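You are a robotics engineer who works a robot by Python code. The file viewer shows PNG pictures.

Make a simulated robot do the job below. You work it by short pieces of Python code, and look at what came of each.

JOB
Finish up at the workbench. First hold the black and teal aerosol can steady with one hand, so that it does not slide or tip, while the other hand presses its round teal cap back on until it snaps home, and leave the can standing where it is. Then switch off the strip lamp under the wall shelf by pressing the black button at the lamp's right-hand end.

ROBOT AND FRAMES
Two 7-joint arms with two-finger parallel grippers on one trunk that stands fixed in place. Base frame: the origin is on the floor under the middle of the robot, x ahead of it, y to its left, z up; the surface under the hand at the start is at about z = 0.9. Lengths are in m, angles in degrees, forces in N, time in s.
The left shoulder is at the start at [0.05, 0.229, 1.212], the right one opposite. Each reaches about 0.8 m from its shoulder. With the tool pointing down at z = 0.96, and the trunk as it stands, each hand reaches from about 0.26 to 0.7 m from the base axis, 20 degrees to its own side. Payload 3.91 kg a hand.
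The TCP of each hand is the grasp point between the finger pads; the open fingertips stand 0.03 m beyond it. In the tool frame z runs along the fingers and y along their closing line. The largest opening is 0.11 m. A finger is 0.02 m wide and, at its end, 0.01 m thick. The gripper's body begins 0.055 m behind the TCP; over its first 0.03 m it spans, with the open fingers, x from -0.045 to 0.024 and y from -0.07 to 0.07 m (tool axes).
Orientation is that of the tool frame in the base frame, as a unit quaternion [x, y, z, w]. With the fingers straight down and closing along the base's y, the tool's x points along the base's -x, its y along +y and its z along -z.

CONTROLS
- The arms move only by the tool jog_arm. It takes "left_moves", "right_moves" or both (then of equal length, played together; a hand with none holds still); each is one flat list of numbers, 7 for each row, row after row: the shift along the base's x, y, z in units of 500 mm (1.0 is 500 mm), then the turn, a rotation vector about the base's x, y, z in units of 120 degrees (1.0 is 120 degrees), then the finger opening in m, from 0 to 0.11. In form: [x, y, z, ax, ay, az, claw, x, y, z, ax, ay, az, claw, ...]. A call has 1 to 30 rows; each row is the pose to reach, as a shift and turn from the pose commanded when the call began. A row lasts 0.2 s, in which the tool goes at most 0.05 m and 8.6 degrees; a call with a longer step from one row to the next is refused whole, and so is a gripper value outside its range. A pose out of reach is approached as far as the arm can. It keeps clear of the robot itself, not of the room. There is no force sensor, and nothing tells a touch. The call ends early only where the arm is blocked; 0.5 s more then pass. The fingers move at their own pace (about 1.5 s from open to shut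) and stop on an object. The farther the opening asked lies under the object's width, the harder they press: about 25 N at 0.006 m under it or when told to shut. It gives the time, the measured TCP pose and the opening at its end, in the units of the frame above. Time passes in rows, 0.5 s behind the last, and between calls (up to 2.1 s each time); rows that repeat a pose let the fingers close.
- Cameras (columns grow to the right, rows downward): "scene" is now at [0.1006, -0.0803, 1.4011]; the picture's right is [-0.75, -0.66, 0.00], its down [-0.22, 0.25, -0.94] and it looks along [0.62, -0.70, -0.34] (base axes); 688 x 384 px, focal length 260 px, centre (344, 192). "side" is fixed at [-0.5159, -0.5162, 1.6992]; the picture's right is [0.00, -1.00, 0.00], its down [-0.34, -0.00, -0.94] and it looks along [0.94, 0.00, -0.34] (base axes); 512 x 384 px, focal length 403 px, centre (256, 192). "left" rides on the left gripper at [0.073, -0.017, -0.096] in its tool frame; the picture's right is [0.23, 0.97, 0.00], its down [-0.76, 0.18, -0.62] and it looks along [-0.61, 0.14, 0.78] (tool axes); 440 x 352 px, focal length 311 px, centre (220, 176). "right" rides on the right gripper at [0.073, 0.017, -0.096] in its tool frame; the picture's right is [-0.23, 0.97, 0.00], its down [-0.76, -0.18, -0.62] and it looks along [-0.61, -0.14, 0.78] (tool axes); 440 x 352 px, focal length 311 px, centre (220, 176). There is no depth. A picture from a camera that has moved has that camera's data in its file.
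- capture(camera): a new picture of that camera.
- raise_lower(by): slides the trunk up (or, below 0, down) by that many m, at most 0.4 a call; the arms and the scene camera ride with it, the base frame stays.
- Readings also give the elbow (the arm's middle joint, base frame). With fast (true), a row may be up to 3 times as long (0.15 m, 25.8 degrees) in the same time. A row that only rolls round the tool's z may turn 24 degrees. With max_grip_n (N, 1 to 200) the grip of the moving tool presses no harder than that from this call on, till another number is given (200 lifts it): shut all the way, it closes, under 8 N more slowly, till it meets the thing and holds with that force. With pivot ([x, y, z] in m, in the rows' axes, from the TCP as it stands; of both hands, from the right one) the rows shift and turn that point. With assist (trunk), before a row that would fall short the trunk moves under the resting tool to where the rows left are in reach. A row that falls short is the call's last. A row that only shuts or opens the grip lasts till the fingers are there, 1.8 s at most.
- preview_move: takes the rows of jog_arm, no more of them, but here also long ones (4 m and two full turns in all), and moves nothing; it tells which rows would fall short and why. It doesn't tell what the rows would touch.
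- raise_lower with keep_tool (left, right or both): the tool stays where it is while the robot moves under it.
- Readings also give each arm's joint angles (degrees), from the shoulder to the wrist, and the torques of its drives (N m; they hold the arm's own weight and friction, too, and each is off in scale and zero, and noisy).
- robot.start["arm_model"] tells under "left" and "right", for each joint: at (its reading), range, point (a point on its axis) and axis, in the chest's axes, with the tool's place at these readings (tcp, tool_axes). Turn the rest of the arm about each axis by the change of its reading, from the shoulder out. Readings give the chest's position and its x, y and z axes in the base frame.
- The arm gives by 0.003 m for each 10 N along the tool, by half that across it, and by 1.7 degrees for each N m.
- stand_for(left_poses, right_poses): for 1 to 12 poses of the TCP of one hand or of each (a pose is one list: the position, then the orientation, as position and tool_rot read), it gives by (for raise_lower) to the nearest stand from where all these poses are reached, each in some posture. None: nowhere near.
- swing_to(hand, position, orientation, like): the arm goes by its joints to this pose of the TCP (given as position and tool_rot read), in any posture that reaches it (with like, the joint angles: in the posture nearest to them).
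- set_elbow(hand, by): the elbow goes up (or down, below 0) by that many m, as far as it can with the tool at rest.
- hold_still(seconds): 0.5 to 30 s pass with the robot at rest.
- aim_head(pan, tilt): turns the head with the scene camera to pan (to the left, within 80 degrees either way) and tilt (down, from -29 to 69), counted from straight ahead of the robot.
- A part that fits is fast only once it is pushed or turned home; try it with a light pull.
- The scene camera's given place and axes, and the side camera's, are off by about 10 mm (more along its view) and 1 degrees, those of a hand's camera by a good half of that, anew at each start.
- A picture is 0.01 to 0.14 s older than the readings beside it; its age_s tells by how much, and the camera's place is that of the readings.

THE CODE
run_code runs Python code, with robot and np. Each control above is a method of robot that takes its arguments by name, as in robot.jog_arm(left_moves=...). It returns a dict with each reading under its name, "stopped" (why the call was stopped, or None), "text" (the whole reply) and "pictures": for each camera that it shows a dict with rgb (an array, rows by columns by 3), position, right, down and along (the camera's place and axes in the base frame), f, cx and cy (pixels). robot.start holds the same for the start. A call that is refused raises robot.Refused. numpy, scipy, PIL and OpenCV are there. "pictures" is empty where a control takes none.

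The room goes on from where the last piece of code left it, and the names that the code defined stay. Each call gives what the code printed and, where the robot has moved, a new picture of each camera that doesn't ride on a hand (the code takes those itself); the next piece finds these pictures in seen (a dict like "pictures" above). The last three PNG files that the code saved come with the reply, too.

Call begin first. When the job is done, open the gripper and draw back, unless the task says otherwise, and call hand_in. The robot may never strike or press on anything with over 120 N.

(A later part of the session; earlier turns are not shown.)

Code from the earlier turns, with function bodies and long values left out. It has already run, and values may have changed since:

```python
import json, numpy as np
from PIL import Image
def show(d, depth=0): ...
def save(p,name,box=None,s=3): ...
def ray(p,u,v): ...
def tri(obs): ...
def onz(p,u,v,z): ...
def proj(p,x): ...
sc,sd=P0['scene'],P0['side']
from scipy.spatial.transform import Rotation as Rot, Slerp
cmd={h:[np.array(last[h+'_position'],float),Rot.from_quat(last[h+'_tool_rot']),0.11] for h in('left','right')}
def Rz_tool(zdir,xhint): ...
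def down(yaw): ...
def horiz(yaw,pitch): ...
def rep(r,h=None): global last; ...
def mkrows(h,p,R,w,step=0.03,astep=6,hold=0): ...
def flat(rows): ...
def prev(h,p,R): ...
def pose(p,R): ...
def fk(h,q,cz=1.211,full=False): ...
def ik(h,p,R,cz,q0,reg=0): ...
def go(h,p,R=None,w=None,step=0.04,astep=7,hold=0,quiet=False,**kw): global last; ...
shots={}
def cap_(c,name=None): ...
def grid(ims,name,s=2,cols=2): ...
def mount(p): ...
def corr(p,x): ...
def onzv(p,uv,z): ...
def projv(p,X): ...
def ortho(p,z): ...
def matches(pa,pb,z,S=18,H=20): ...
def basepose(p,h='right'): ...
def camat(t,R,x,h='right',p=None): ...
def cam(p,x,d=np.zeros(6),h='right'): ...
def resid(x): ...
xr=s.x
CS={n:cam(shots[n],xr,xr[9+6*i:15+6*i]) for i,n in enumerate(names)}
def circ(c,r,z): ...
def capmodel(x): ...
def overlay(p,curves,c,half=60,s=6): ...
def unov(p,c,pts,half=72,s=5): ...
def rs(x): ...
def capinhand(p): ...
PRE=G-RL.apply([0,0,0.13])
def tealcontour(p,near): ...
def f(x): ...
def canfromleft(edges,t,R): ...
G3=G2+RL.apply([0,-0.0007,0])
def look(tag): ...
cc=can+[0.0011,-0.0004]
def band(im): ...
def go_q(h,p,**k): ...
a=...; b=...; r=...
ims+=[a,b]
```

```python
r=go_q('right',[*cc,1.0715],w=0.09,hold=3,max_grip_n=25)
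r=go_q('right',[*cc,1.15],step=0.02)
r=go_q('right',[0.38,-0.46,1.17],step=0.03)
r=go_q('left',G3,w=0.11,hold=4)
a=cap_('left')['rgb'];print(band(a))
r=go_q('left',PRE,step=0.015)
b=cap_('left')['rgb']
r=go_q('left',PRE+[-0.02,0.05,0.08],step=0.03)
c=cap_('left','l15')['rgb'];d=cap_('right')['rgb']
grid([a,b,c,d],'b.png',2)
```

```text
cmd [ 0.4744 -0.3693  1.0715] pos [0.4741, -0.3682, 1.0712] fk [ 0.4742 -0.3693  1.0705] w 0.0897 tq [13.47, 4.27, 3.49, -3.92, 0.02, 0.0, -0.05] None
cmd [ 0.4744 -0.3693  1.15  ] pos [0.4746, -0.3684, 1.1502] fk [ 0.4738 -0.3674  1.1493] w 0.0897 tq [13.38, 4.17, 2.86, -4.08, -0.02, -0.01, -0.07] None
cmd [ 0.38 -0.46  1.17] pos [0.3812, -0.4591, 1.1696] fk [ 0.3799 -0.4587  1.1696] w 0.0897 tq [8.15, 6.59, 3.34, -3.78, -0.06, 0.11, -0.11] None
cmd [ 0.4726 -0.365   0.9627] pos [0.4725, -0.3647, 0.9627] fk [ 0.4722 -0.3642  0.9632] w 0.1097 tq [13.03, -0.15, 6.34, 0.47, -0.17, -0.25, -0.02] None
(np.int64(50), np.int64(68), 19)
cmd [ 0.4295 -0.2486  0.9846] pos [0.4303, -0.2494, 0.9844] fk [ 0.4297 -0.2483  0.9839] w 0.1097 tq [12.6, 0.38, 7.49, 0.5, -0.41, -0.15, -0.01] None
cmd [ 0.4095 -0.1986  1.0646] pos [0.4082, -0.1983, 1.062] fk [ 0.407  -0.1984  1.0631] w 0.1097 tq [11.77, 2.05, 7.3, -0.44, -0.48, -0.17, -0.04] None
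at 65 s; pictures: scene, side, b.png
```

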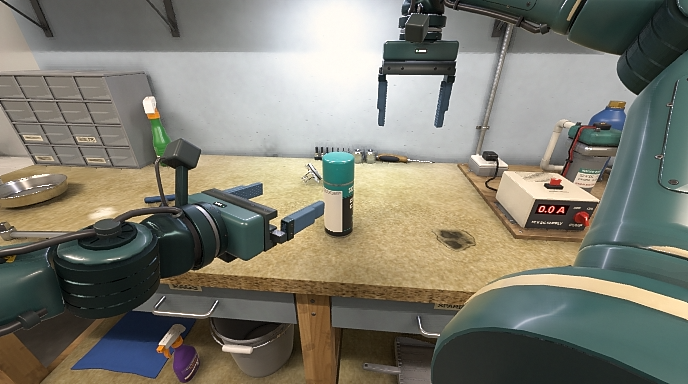

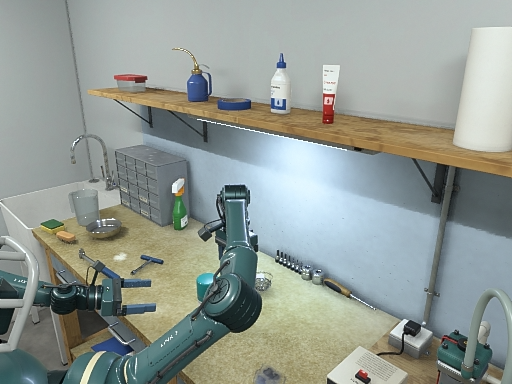

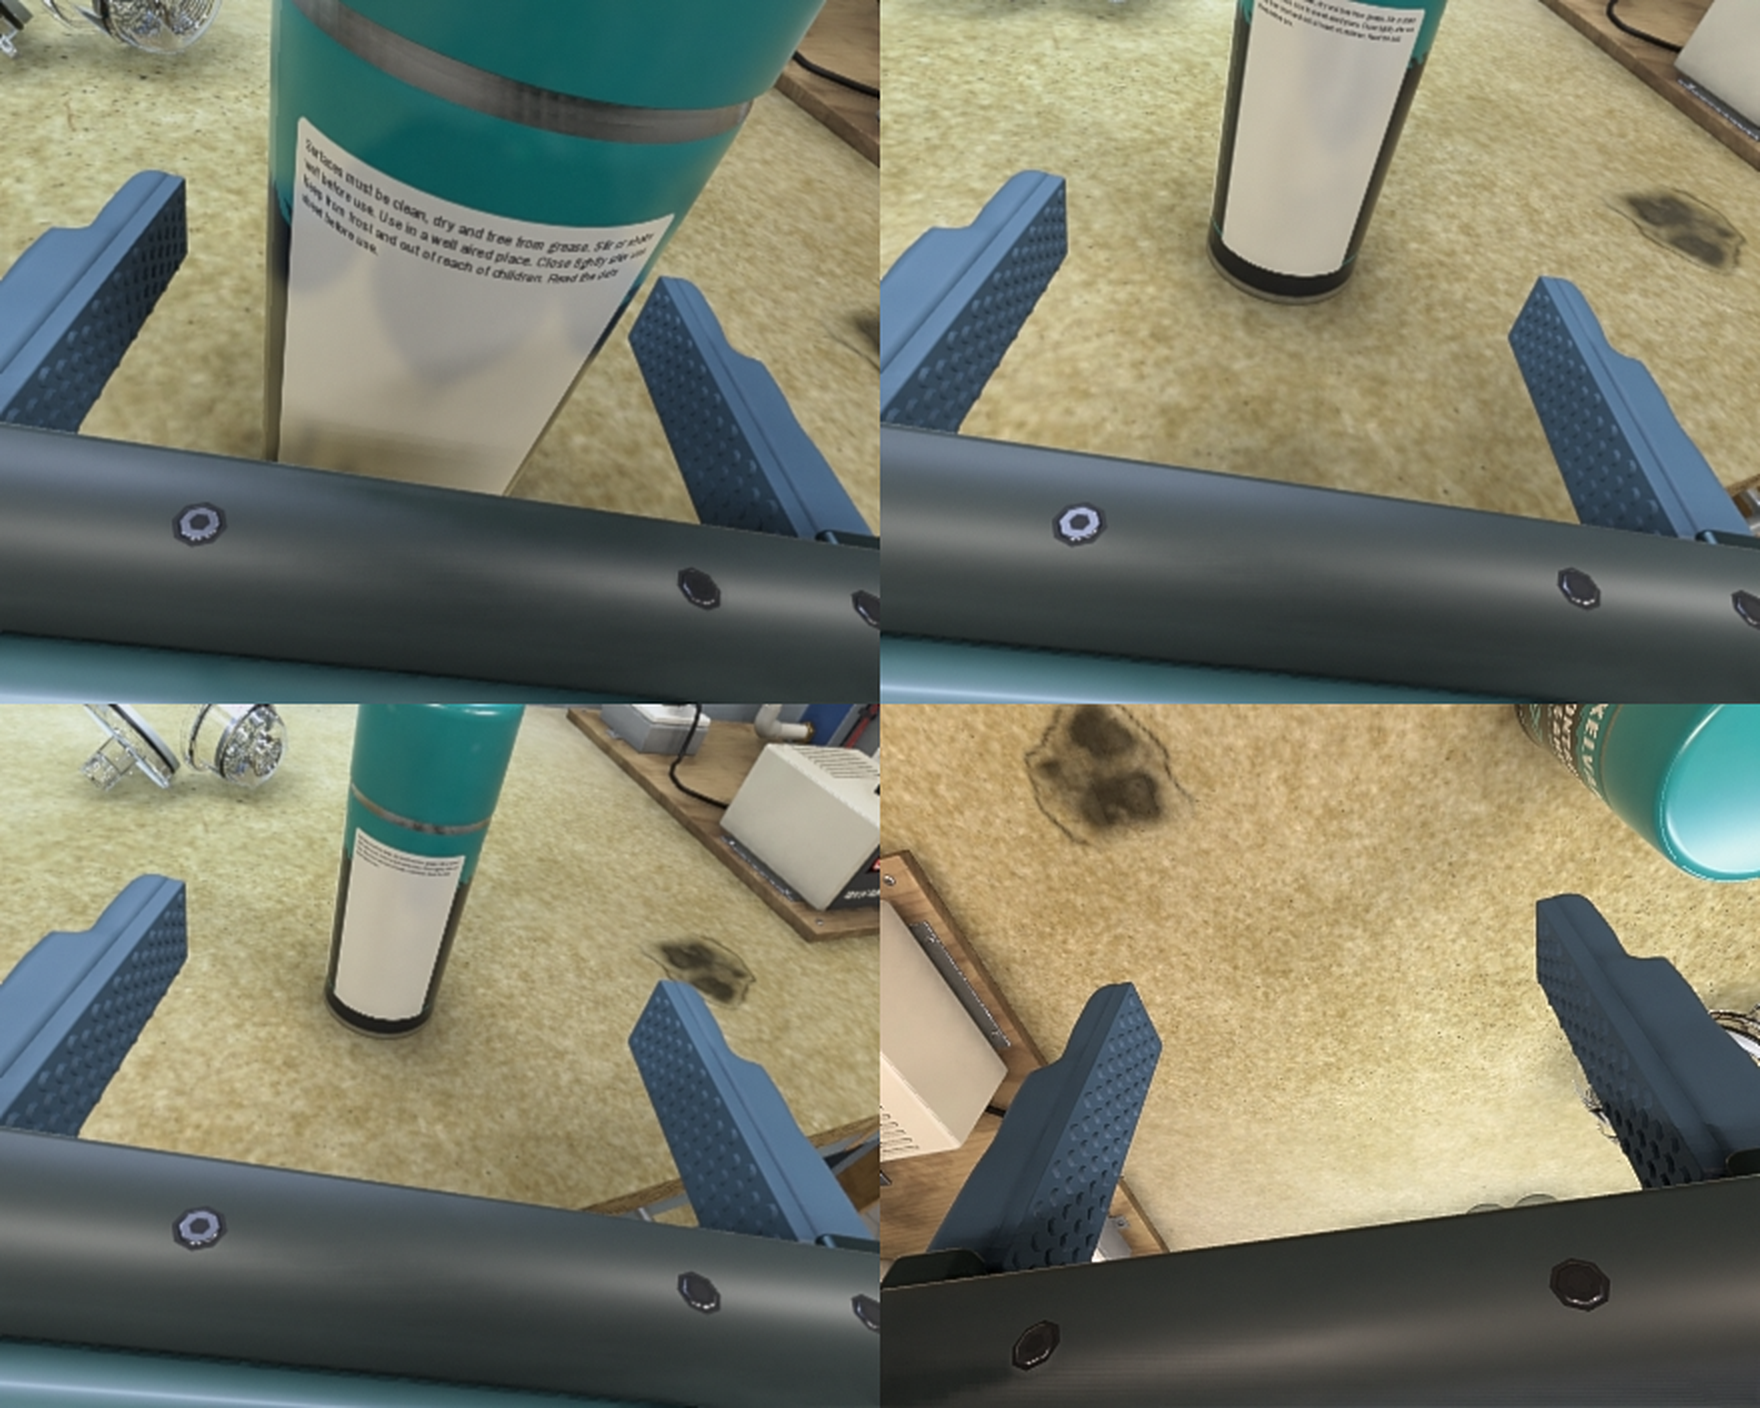

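```python
r=go_q('left',[0.40,-0.08,1.06],step=0.03)
r=go_q('right',[0.40,-0.40,1.17],step=0.03)
r=go_q('right',[0.44,-0.28,1.17],step=0.03)
r=robot.aim_head(pan=-60,tilt=0);sA=cap_('scene','sA')
r=robot.raise_lower(by=0.19);rep(r);print(r['chest position'])
for h in cmd: cmd[h][0]=cmd[h][0]+[0,0,0.19]
sB=cap_('scene','sB')
save(sA,'a.png',None,2);save(sB,'b.png',None,2)
```

```text
cmd [ 0.4  -0.08  1.06] pos [0.3981, -0.0793, 1.0594] fk [ 0.3986 -0.0798  1.0596] w 0.1097 tq [11.4, -0.04, 6.54, -0.54, -0.16, -0.19, 0.0] None
cmd [ 0.4  -0.4   1.17] pos [0.3992, -0.3979, 1.169] fk [ 0.4    -0.398   1.1691] w 0.0897 tq [10.72, 5.2, 3.06, -4.19, 0.11, 0.14, -0.07] None
cmd [ 0.44 -0.28  1.17] pos [0.4386, -0.2812, 1.1669] fk [ 0.4386 -0.2803  1.169 ] w 0.0897 tq [13.48, 2.51, 2.72, -3.71, 0.12, -0.14, -0.16] None
t 72.7 stopped None
left pos [0.3994, -0.0814, 1.2477] rot [0.628, -0.438, 0.527, 0.369] w 0.1097 
   q [108.8, 34.5, -105.0, 125.5, 4.7, -17.8, -80.8] tq [11.24, -0.36, 6.5, -0.54, -0.18, -0.09, 0.03] elb [0.3044, 0.3903, 1.3401]
right pos [0.4391, -0.2812, 1.3559] rot [0.383, 0.924, -0.001, 0.0] w 0.0897 
   q [-25.9, 142.4, 44.5, 82.2, -45.1, 99.7, -106.6] tq [14.02, 3.37, 3.05, -4.38, 0.13, 0.11, -0.17] elb [0.174, -0.4065, 1.4814]
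[-0.0005, 0.0009, 1.2604]
at 73 s; pictures: scene, side, a.png, b.png
```

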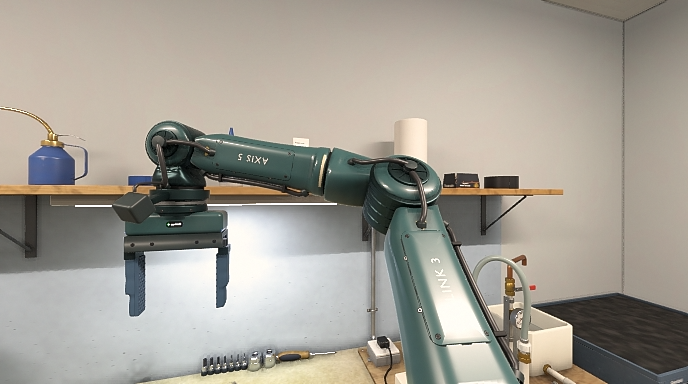

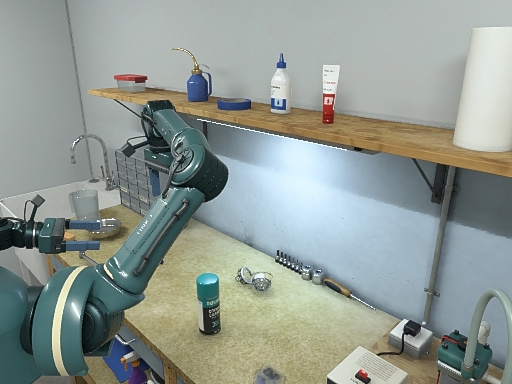

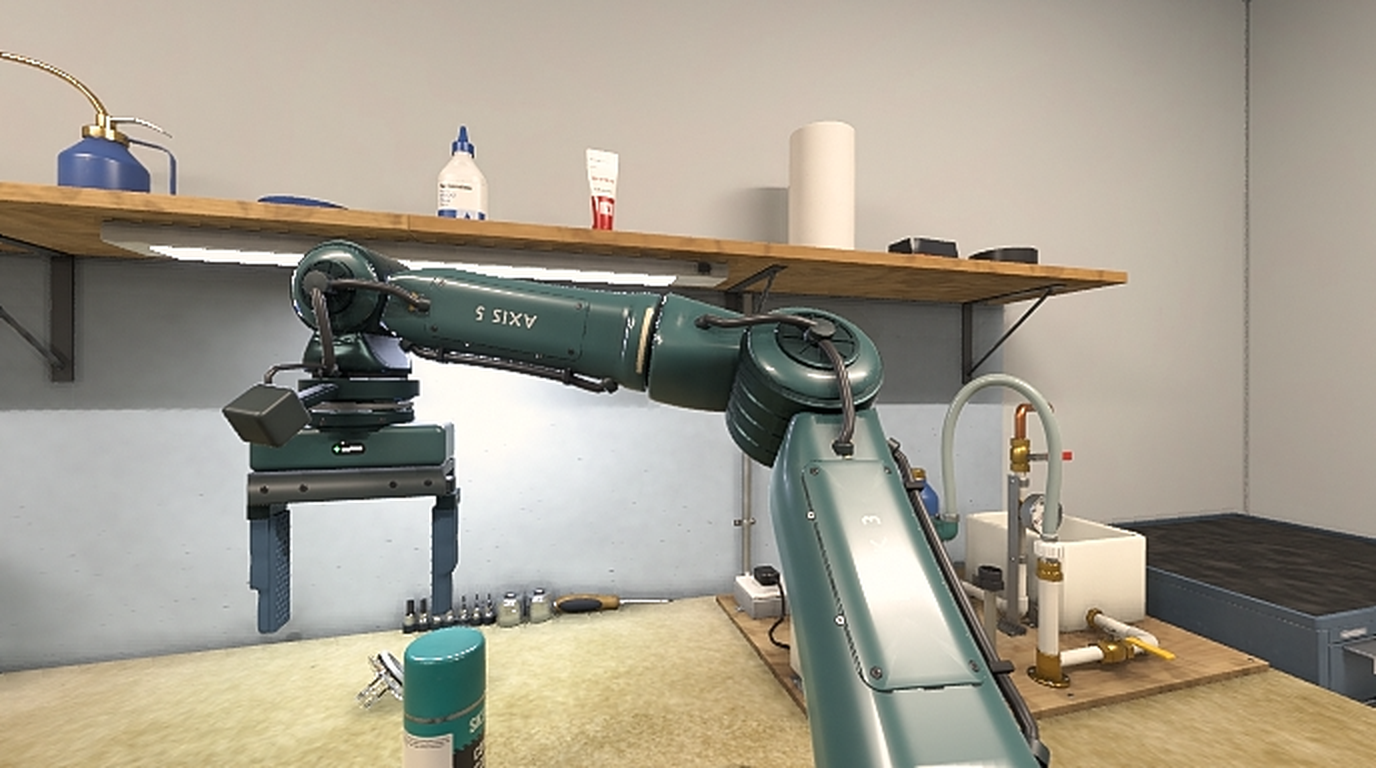

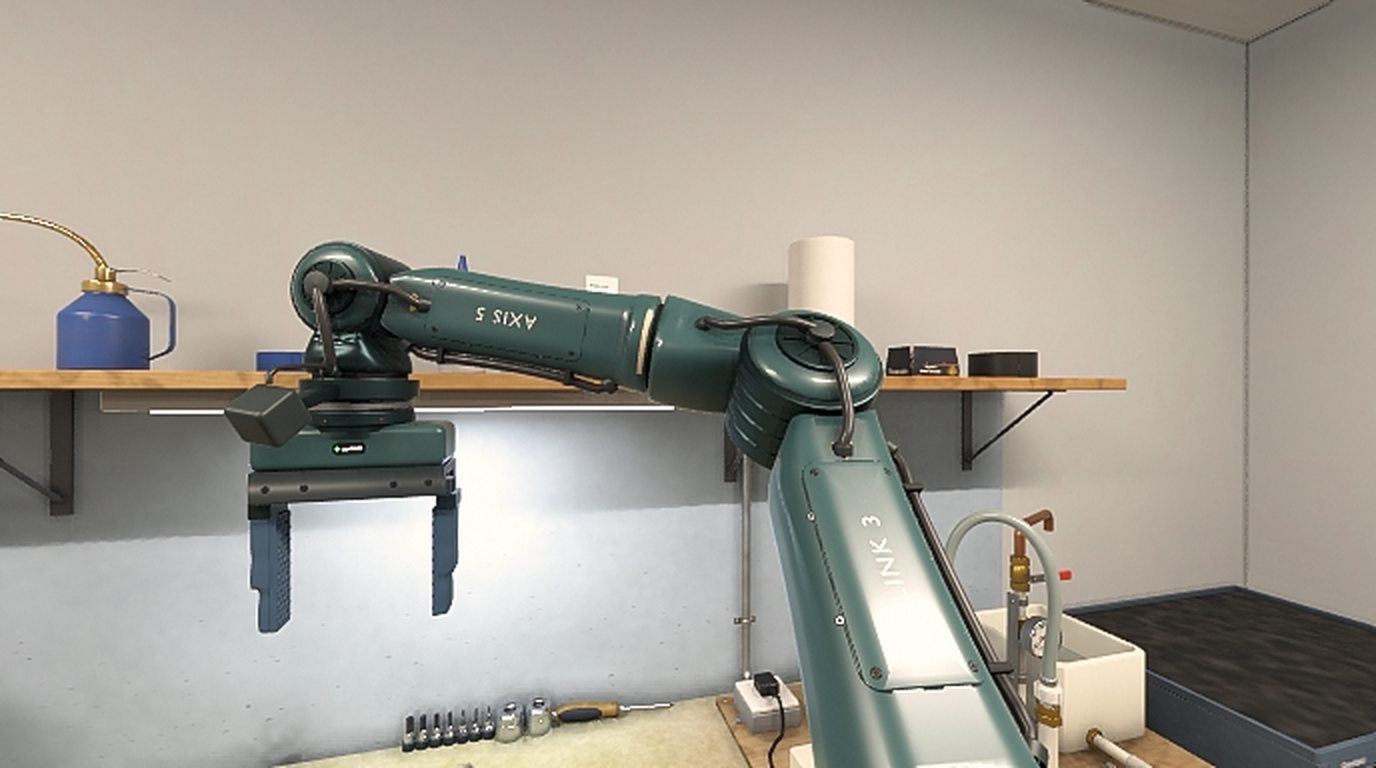

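```python
print('button',tri([(sA,704/2,268/2),(sc,419.5,73.7),(sd,357.7,148.7)]))
print('button sc only',tri([(sA,704/2,268/2),(sc,419.5,73.7)]))
print('shelf joint top',tri([(sA,408/2,215/2),(sc,265,55)]))
print('shelf corner top',tri([(sA,1127/2,272/2),(sB,1126/2,379/2)]),'bottom',tri([(sA,1127/2,283/2),(sB,1126/2,390/2)]))
print('lamp left end',tri([(sA,102/2,240/2),(sB,102/2,411/2)]))
n=np.array([0.7071,-0.7071,0]);tt=np.array([0.7071,0.7071,0])
for uv in[(1127,272),(760,243),(408,215),(0,183)]:
    x=onz(sA,uv[0]/2,uv[1]/2,1.49);print(x,x@n,x@tt)
for uv in[(700,355),(1100,425),(1500,492)]:
    x=onz(sd,uv[0]/3,uv[1]/3,1.49);print('side',x,x@n,x@tt)
B=np.array([0.46,-0.80,1.455])
def horizD(yaw,pitch): return horiz(yaw,pitch)*Rot.from_euler('z',180,degrees=True)
for nm,fn in(('camup',horiz),('camdown',horizD)):
  for yaw in(-45,-52):
    for pitch in(0,-10,-20):
        R=fn(yaw,pitch);r=robot.stand_for(right_poses=[pose(B-R.apply([0,0,0.02]),R),pose(B-R.apply([0,0,0.2]),R)]);print(nm,yaw,pitch,r['text'])
```

```text
button (array([ 0.4424, -0.762 ,  1.4638]), [0.0033, 0.0023, 0.0017])
button sc only (array([ 0.4273, -0.7318,  1.4594]), [0.0013, 0.0013])
shelf joint top (array([ 0.664 , -0.4497,  1.493 ]), [0.0006, 0.0006])
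shelf corner top (array([-0.1294, -1.2691,  1.4941]), [0.0007, 0.0007]) bottom (array([-0.1294, -1.2689,  1.4748]), [0.0007, 0.0007])
lamp left end (array([ 0.926 , -0.2638,  1.4558]), [0.0, 0.0])
[-0.1256 -1.2441  1.49  ] 0.7908522439084285 -0.9685248253249408
[ 0.3517 -0.7554  1.49  ] 0.7828148756418429 -0.285467146398581
[ 0.6544 -0.4444  1.49  ] 0.7769866159358747 0.14847018818994243
[ 0.9016 -0.1926  1.49  ] 0.7737352183603295 0.5013422867138652
side [ 0.7128 -0.4465  1.49  ] 0.8197323202379152 0.18825897864732516
side [ 0.3977 -0.7707  1.49  ] 0.8262290237062014 -0.2637382334100257
side [ 0.212  -0.9726  1.49  ] 0.8376297800761269 -0.5377867864160099
camup -45 0 by: 0.0
camup -45 -10 by: 0.0
camup -45 -20 by: 0.0
camup -52 0 by: 0.0
camup -52 -10 by: 0.0
camup -52 -20 by: 0.0
camdown -45 0 by: 0.0
camdown -45 -10 by: 0.0
camdown -45 -20 by: 0.0
camdown -52 0 by: 0.0
camdown -52 -10 by: 0.0
camdown -52 -20 by: 0.0
at 73 s; pictures: scene, side
```

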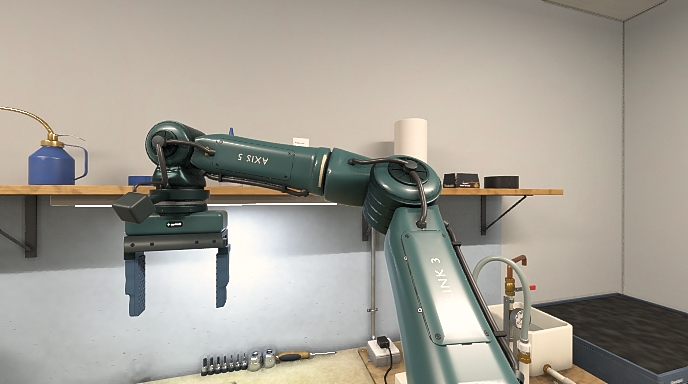

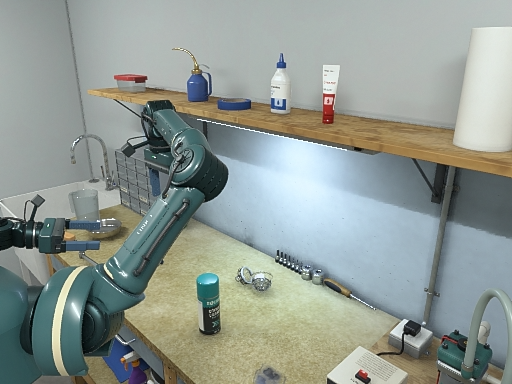

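```python
B=np.array([0.435,-0.747,1.46]);RB=horizD(-45,-10)
V1=B-RB.apply([0,0,0.2]);print(V1)
r=prev('right',V1,RB)
for q0 in([-25.9,142.4,44.5,82.2,-45.1,99.7,-106.6],[60,60,0,110,0,-40,0],[60,30,0,110,0,-40,0],[60,60,-40,110,0,-40,-120]):
    q,e=ik('right',V1,RB,1.26,np.array(q0,float),0.0002);print(q.round(0),e,fk('right',q,1.26,True)[2][[3,5]])
```

```text
[ 0.2957 -0.6077  1.4253]
every row is in reach
[  63.  137.  -51.  128. -164.   44.  -84.] 0.0010918901237027825 [[-0.1354 -0.4535  1.3682]
 [ 0.1634 -0.4754  1.3924]]
[ 40.  41.  50. 128.  17. -85.  -9.] 0.00017039751119096619 [[ 0.2029 -0.4439  1.0959]
 [ 0.1634 -0.4755  1.3922]]
[ 46.  37.  49. 128.  15. -87. -15.] 0.0001884979699977543 [[ 0.2295 -0.4279  1.1028]
 [ 0.1634 -0.4755  1.3922]]
[122. 118. -79. 128.  27. -60.  49.] 0.0006037011108819729 [[-0.0615 -0.5118  1.1961]
 [ 0.1633 -0.4755  1.3923]]
at 73 s; pictures: scene, side
```

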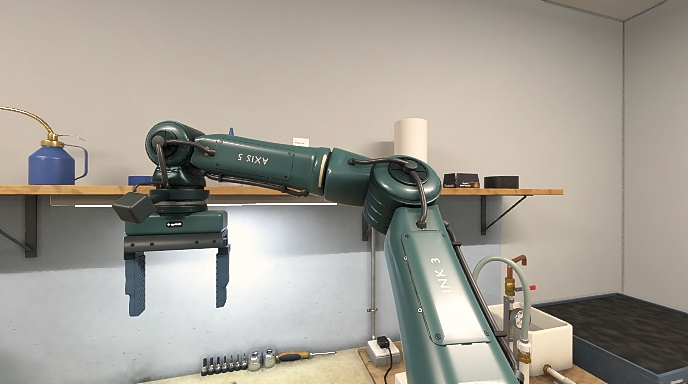

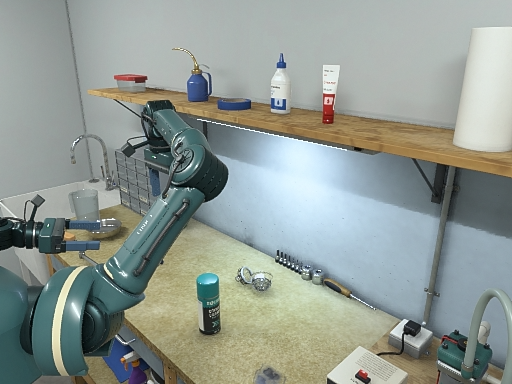

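```python
r=go('right',V1,RB,step=0.03,astep=5,hold=1)
p=cap_('right','b1');p['cp']=cmd['right'][0].copy();CS['b1']=cam(p,xr);save(p,'a.png',None,3)
```

```text
t 77.4 stopped None
right pos [0.2947, -0.6086, 1.4227] rot [0.244, 0.593, -0.292, 0.709] w 0.0897 
   q [1.2, 56.3, 64.5, 128.8, -154.7, 72.9, -160.7] tq [4.54, 7.96, 1.54, 1.75, -0.49, -1.17, -0.09] elb [0.061, -0.4969, 1.1041]
  err mm [-1.0272 -0.8728 -2.5704] deg [-0.1471 -0.1217  0.247 ] stopped None chest 1.2625
at 77 s; pictures: scene, side, a.png
```

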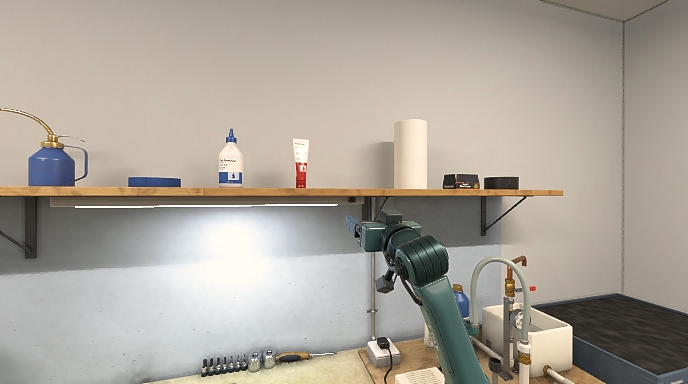

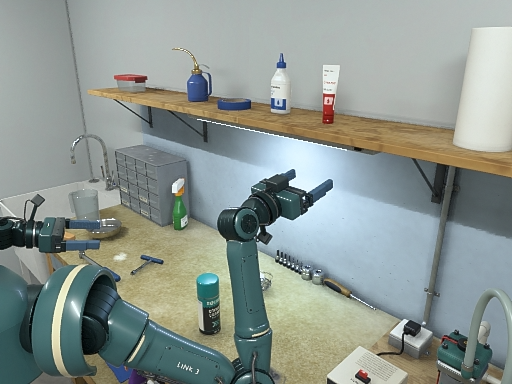

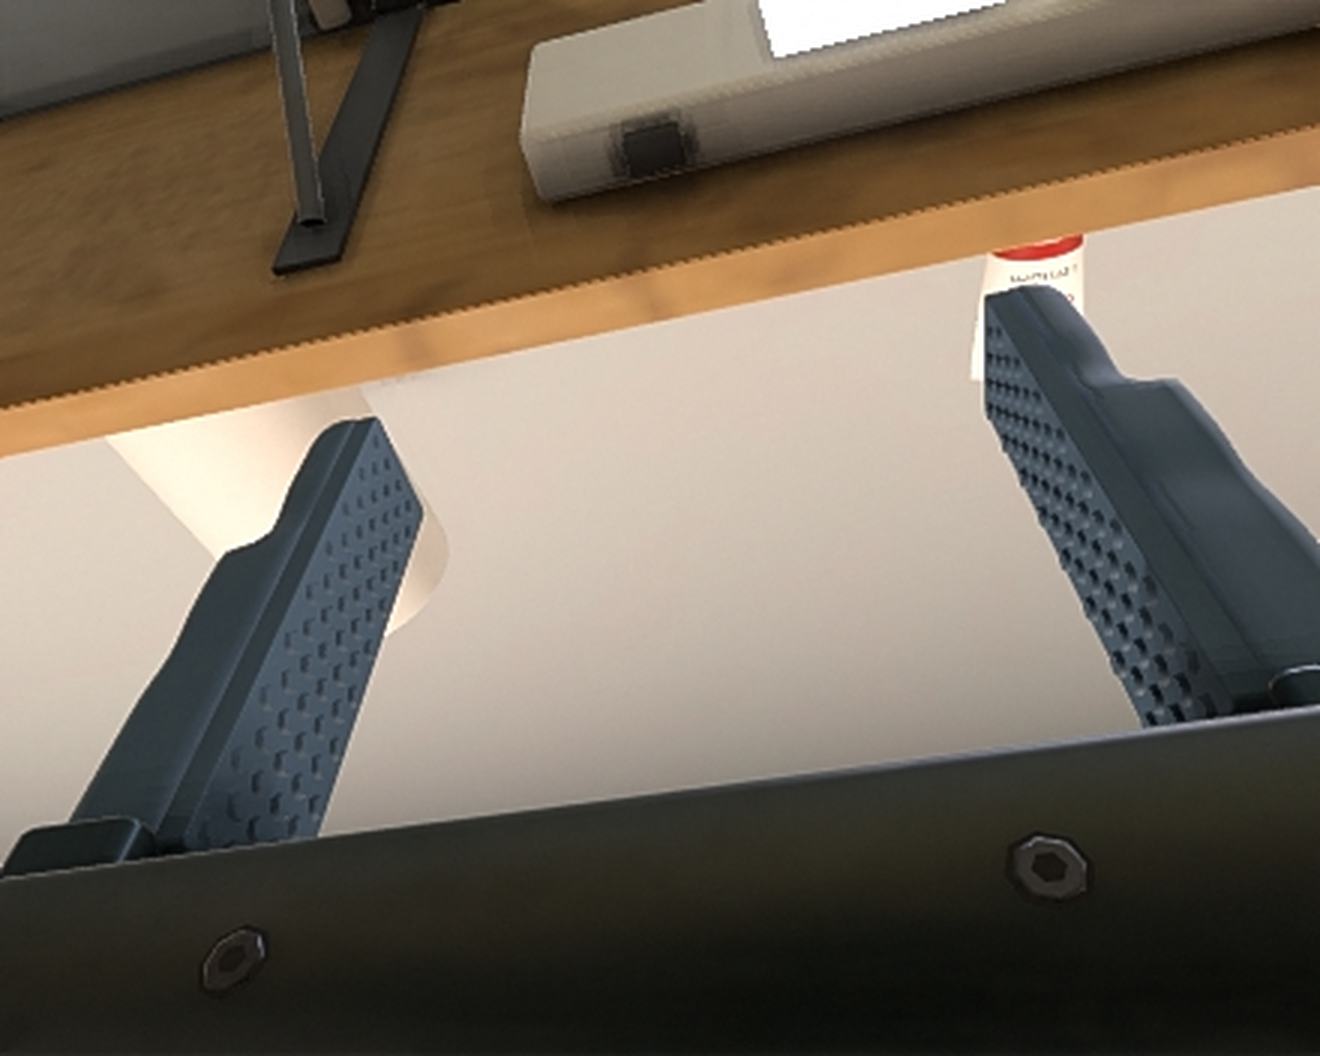

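```python
ims=[]
for nm,d in(('b2',n*0.07+tt*0.06+[0,0,0.005]),('b3',n*0.07-tt*0.04+[0,0,0.03])):
    r=go('right',V1+d,RB,step=0.025,hold=1)
    p=cap_('right',nm);p['cp']=cmd['right'][0].copy();CS[nm]=cam(p,xr)
for nm in('b1','b2','b3'):
    u,v=proj(CS[nm],B);print(nm,int(u-45),int(v-45))
    ims.append(overlay(CS[nm],[],B,45,8))
grid(ims,'a.png',1)
grid([shots[k]['rgb'] for k in('b2','b3')],'b.png',2)
```

```text
t 80.5 stopped None
right pos [0.3864, -0.6128, 1.4282] rot [0.246, 0.593, -0.293, 0.709] w 0.0897 
   q [-65.3, 76.4, 96.9, 117.7, -164.4, 60.2, -118.8] tq [4.83, 3.14, 3.58, 0.49, -0.95, -0.7, -0.16] elb [-0.0002, -0.5368, 1.2415]
  err mm [-1.2502  1.9982 -2.0704] deg [-0.0529 -0.1606  0.0297] stopped None chest 1.2627
t 82.1 stopped None
right pos [0.3153, -0.6847, 1.4549] rot [0.246, 0.593, -0.293, 0.709] w 0.0897 
   q [-47.7, 69.0, 95.2, 109.7, -148.2, 51.9, -143.8] tq [2.02, 6.31, 3.44, 1.3, -0.67, -0.96, -0.04] elb [-0.0211, -0.5251, 1.2011]
  err mm [-1.6402  0.8082 -0.3704] deg [-0.0529 -0.1606  0.0297] stopped None chest 1.2614
b1 179 -8
b2 104 44
b3 233 -20
at 82 s; pictures: scene, side, a.png, b.png
```

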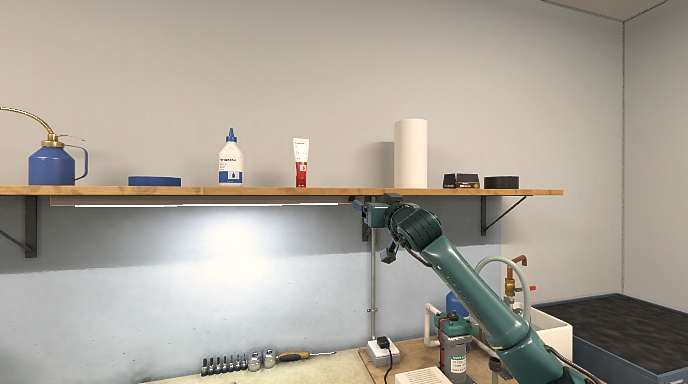

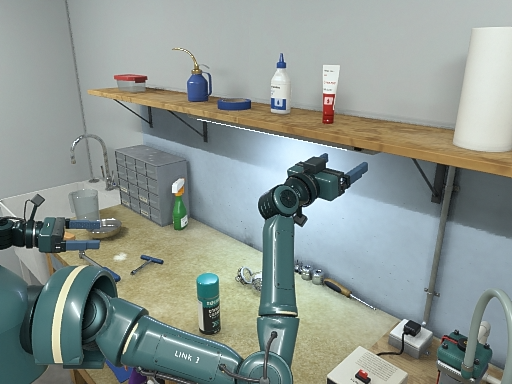

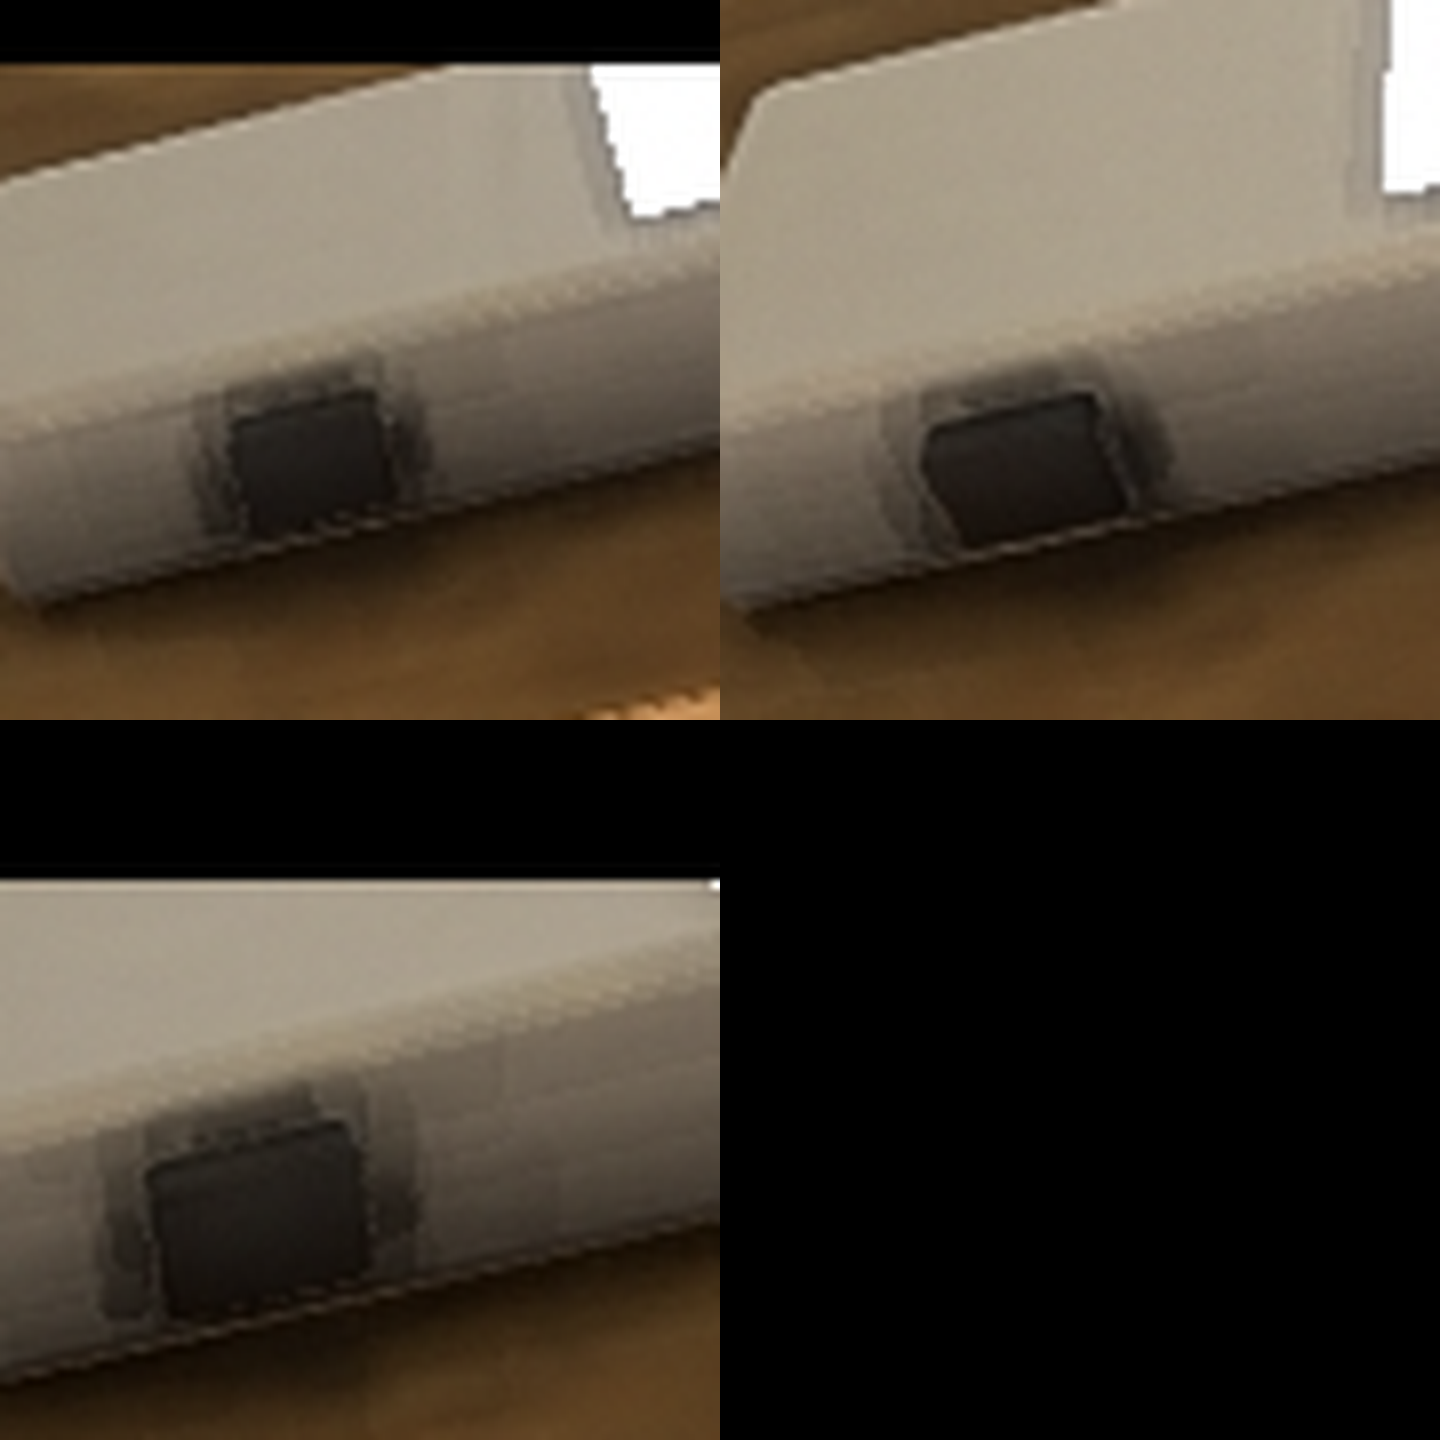

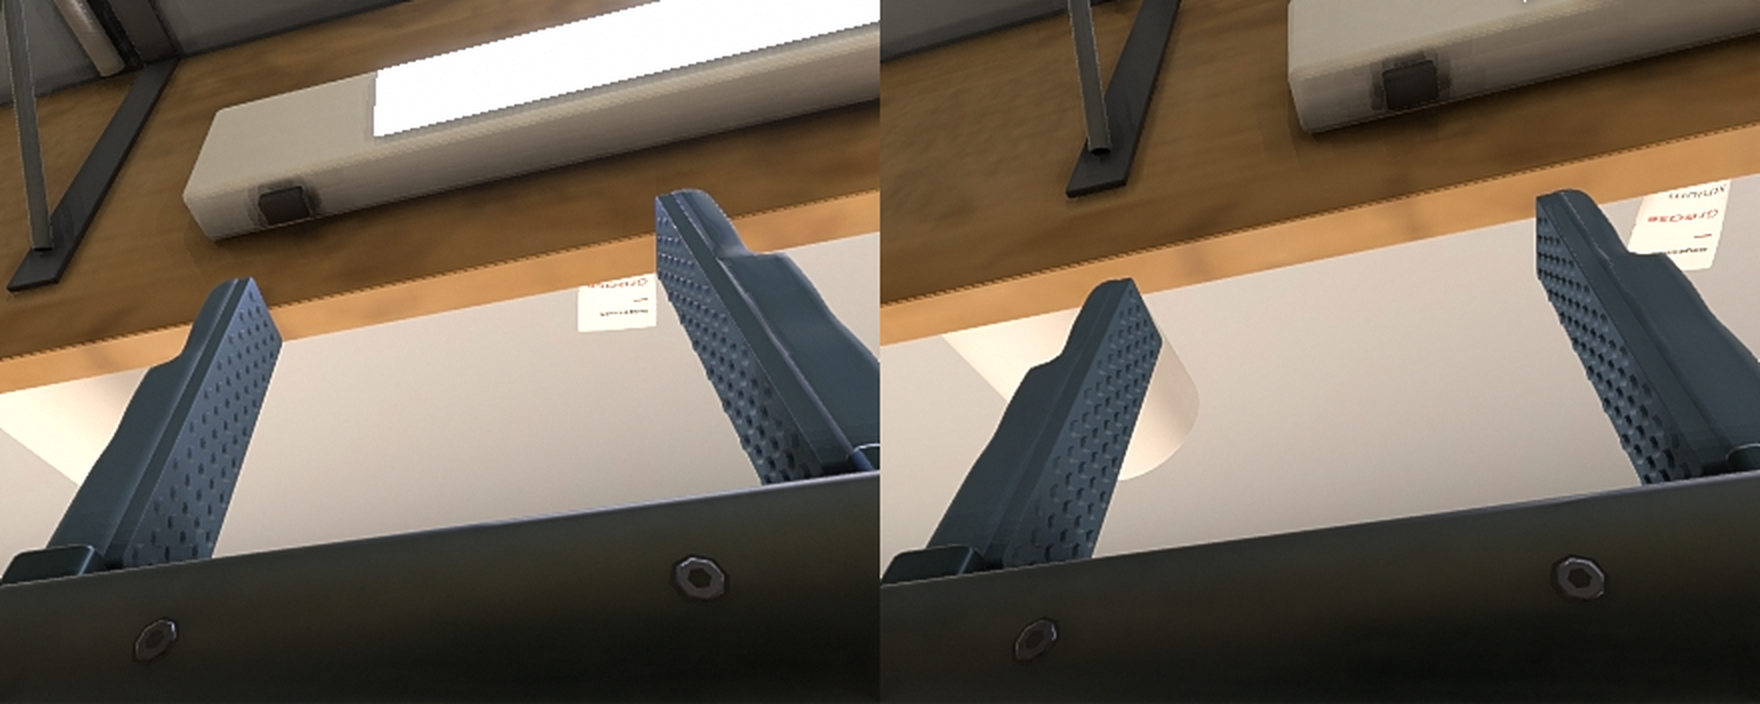

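```python
off={'b1':(179,-8),'b2':(104,44),'b3':(233,-20)}
def T(pts,nm):
    obs=[(CS[k],off[k][0]+a/8,off[k][1]+b/8) for k,(a,b) in zip(('b1','b2','b3'),pts)]
    x,e=tri(obs);print(nm,x,'n,t',round(x@n,4),round(x@tt,4),e);return x
c1=T([(248,538),(963-720,549),(167,1321-720)],'top-right front')
c2=T([(394,500),(1129-720,508),(372,1270-720)],'top-left front')
c3=T([(232,447),(922-720,463),(149,1196-720)],'bottom-right front')
c4=T([(383,412),(1099-720,421),(358,1146-720)],'bottom-left front')
c5=T([(233,420),(931-720,430),(147,1166-720)],'bottom-right back')
c6=T([(376,389),(1094-720,391),(346,1118-720)],'bottom-left back')
x,e=tri([(CS['b1'],548/3,203/3),(CS['b2'],216/2,241/2),(CS['b3'],(1308-880)/2,133/2)]);print('lamp top corner',x,x@n,x@tt,e);zu=x[2]
for k,uv in(('b1',(0,410/3)),('b1',(1320/3,124/3)),('b2',(0,358/2)),('b2',(440,190/2)),('b3',(0,307/2)),('b3',(440,125/2))):
    x=onz(CS[k],*uv,zu);print(k,x,round(x@n,4),round(x@tt,4))
BT=(c1+c2+c3+c4)/4;print(BT)
```

```text
top-right front [ 0.4205 -0.7587  1.4759] n,t 0.8338 -0.2391 [0.0009, 0.0005, 0.0004]
top-left front [ 0.4332 -0.7465  1.4757] n,t 0.8342 -0.2216 [0.0007, 0.0006, 0.0002]
bottom-right front [ 0.421  -0.7585  1.4652] n,t 0.8341 -0.2387 [0.0011, 0.0004, 0.0009]
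bottom-left front [ 0.4349 -0.7477  1.4663] n,t 0.8362 -0.2212 [0.001, 0.0003, 0.0007]
bottom-right back [ 0.4246 -0.7616  1.4647] n,t 0.8387 -0.2383 [0.0011, 0.0003, 0.0008]
bottom-left back [ 0.437  -0.7504  1.4652] n,t 0.8396 -0.2216 [0.001, 0.0004, 0.0006]
lamp top corner [ 0.4065 -0.7864  1.4835] 0.8435179333949827 -0.26861690461892 [0.0009, 0.0005, 0.001]
b1 [ 0.2442 -0.8769  1.4835] 0.7927 -0.4474
b1 [ 0.5205 -0.6008  1.4835] 0.7929 -0.0568
b2 [ 0.3149 -0.8101  1.4835] 0.7955 -0.3502
b2 [ 0.5403 -0.5818  1.4835] 0.7935 -0.0293
b3 [ 0.259  -0.8632  1.4835] 0.7935 -0.4272
b3 [ 0.4633 -0.6573  1.4835] 0.7924 -0.1372
[ 0.4274 -0.7529  1.4708]
at 82 s; pictures: none, as the robot has not moved
```

```python
RB2=horizD(-45,-6)
def tipat(dn,z=1.4683): 
    return np.r_[BT[:2],z]+n*dn-RB2.apply([0,0,0.03])
r=go('right',cmd['right'][0],w=0.0,hold=2)
r=go('right',tipat(-0.07),RB2,step=0.02,hold=1)
prev('right',tipat(0.012),RB2)
r=go('right',tipat(-0.015),RB2,step=0.01,hold=1)
p=cap_('right','b4');p['cp']=cmd['right'][0].copy();CS['b4']=cam(p,xr)
print(fk('right',r['right_joint angles'],r['chest position'][2])[0],cmd['right'][0])
Image.fromarray(overlay(CS['b4'],[np.array([c1,c2,c3,c4,c5,c6])],BT,80,6)).save('a.png')
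save(p,'b.png',None,2)
```

```text
t 83.9 stopped None
right pos [0.3151, -0.6848, 1.455] rot [0.246, 0.593, -0.292, 0.709] w 0.0001 
   q [-47.6, 69.1, 95.2, 109.7, -148.2, 52.0, -143.8] tq [1.94, 6.02, 3.33, 1.49, -0.61, -1.09, -0.09] elb [-0.0211, -0.5251, 1.2011]
  err mm [-1.8402  0.7082 -0.2704] deg [ 0.0152 -0.1889  0.1108] stopped None chest 1.2614
t 85.0 stopped None
right pos [0.3567, -0.6824, 1.4632] rot [0.256, 0.618, -0.282, 0.688] w 0.0001 
   q [-47.9, 77.1, 93.5, 104.3, -148.3, 56.6, -141.8] tq [4.31, 6.24, 3.6, 1.37, -0.75, -1.26, -0.03] elb [0.0103, -0.537, 1.2298]
  err mm [-0.1001 -0.1319 -1.9641] deg [ 0.1159 -0.1842  0.2332] stopped None chest 1.2614
every row is in reach
t 86.5 stopped None
right pos [0.3946, -0.7213, 1.4631] rot [0.256, 0.618, -0.283, 0.688] w 0.0001 
   q [-48.7, 83.1, 89.6, 91.3, -149.3, 48.1, -141.5] tq [5.06, 6.43, 3.74, 1.44, -0.62, -1.23, -0.04] elb [0.0364, -0.5373, 1.2503]
  err mm [-1.0906 -0.1414 -2.0641] deg [ 0.0451 -0.1549  0.1545] stopped None chest 1.2614
[ 0.395  -0.7217  1.4644] [ 0.3957 -0.7212  1.4652]
at 87 s; pictures: scene, side, a.png, b.png
```

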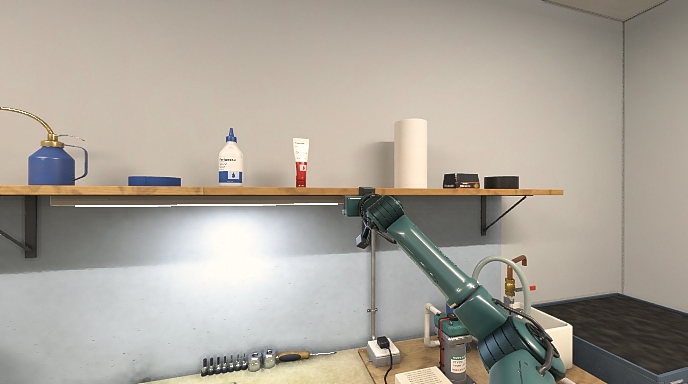

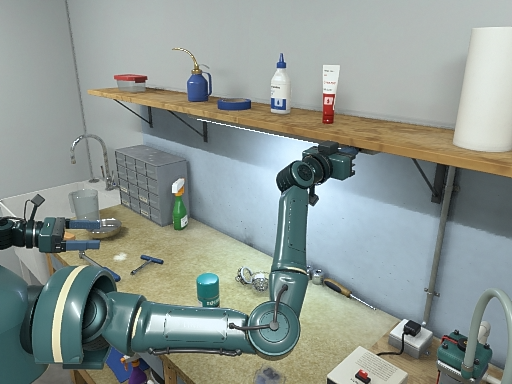

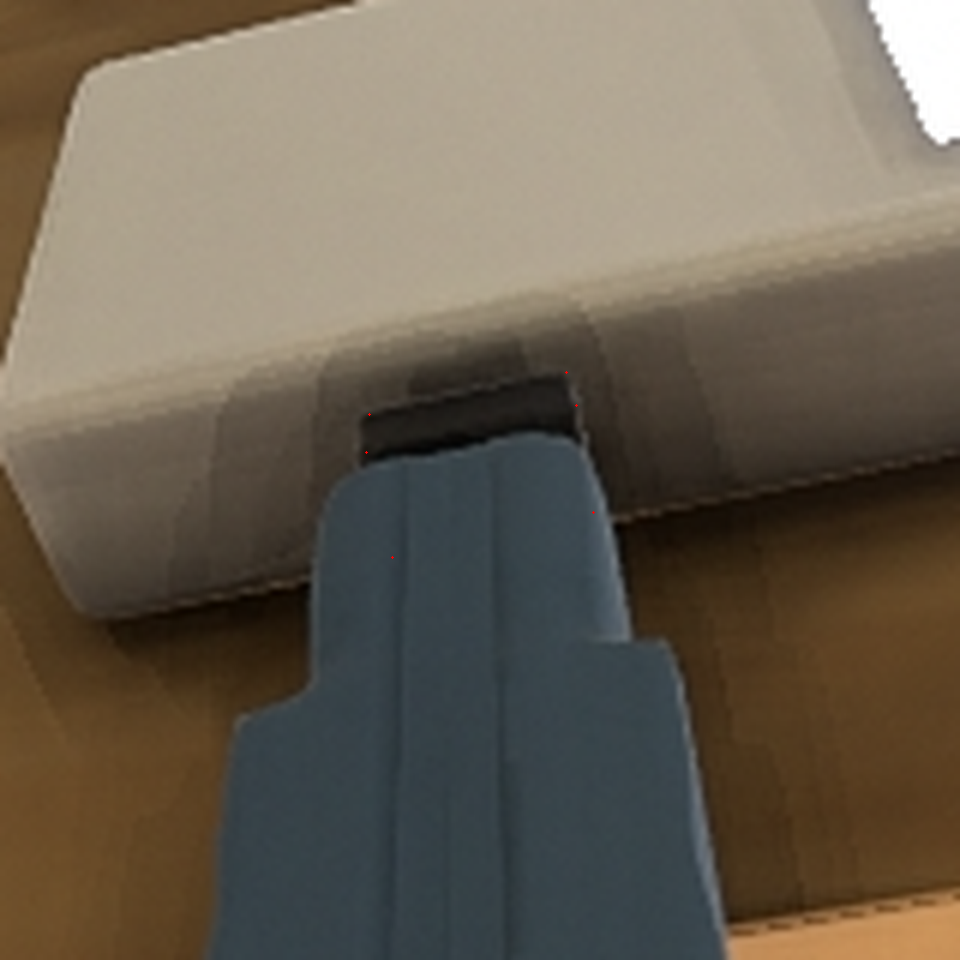

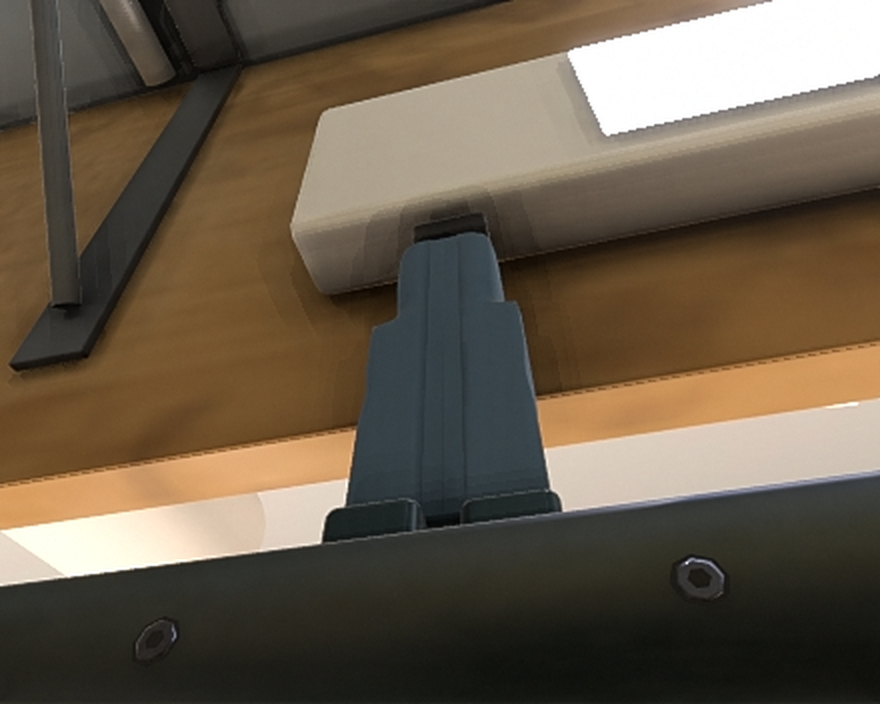

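```python
def lampval(im): return im[25:45,330:360].mean()
print('lamp',lampval(shots['b4']['rgb']))
ims=[]
for dn in(-0.003,0.0,0.002,0.004,0.006,0.008):
    r=go_q('right',tipat(dn,1.4693),step=0.004,hold=1)
    im=cap_('right')['rgb'];lv=lampval(im);lag=(cmd['right'][0]-np.array(r['right_position']))@n
    print('  dn',dn,'lamp',lv,'lag mm',lag*1000)
    if lv<235 or r['stopped'] or lag>0.006:break
save({'rgb':im},'a.png',None,2)
```

```text
lamp 254.69444444444446
cmd [ 0.4042 -0.7296  1.4662] pos [0.4036, -0.729, 1.4651] fk [ 0.4032 -0.7295  1.4642] w 0.0001 tq [5.8, 6.33, 3.84, 1.37, -0.81, -1.19, -0.03] None
  dn -0.003 lamp 157.33666666666667 lag mm 0.8623793230431087
at 88 s; pictures: scene, side, a.png
```

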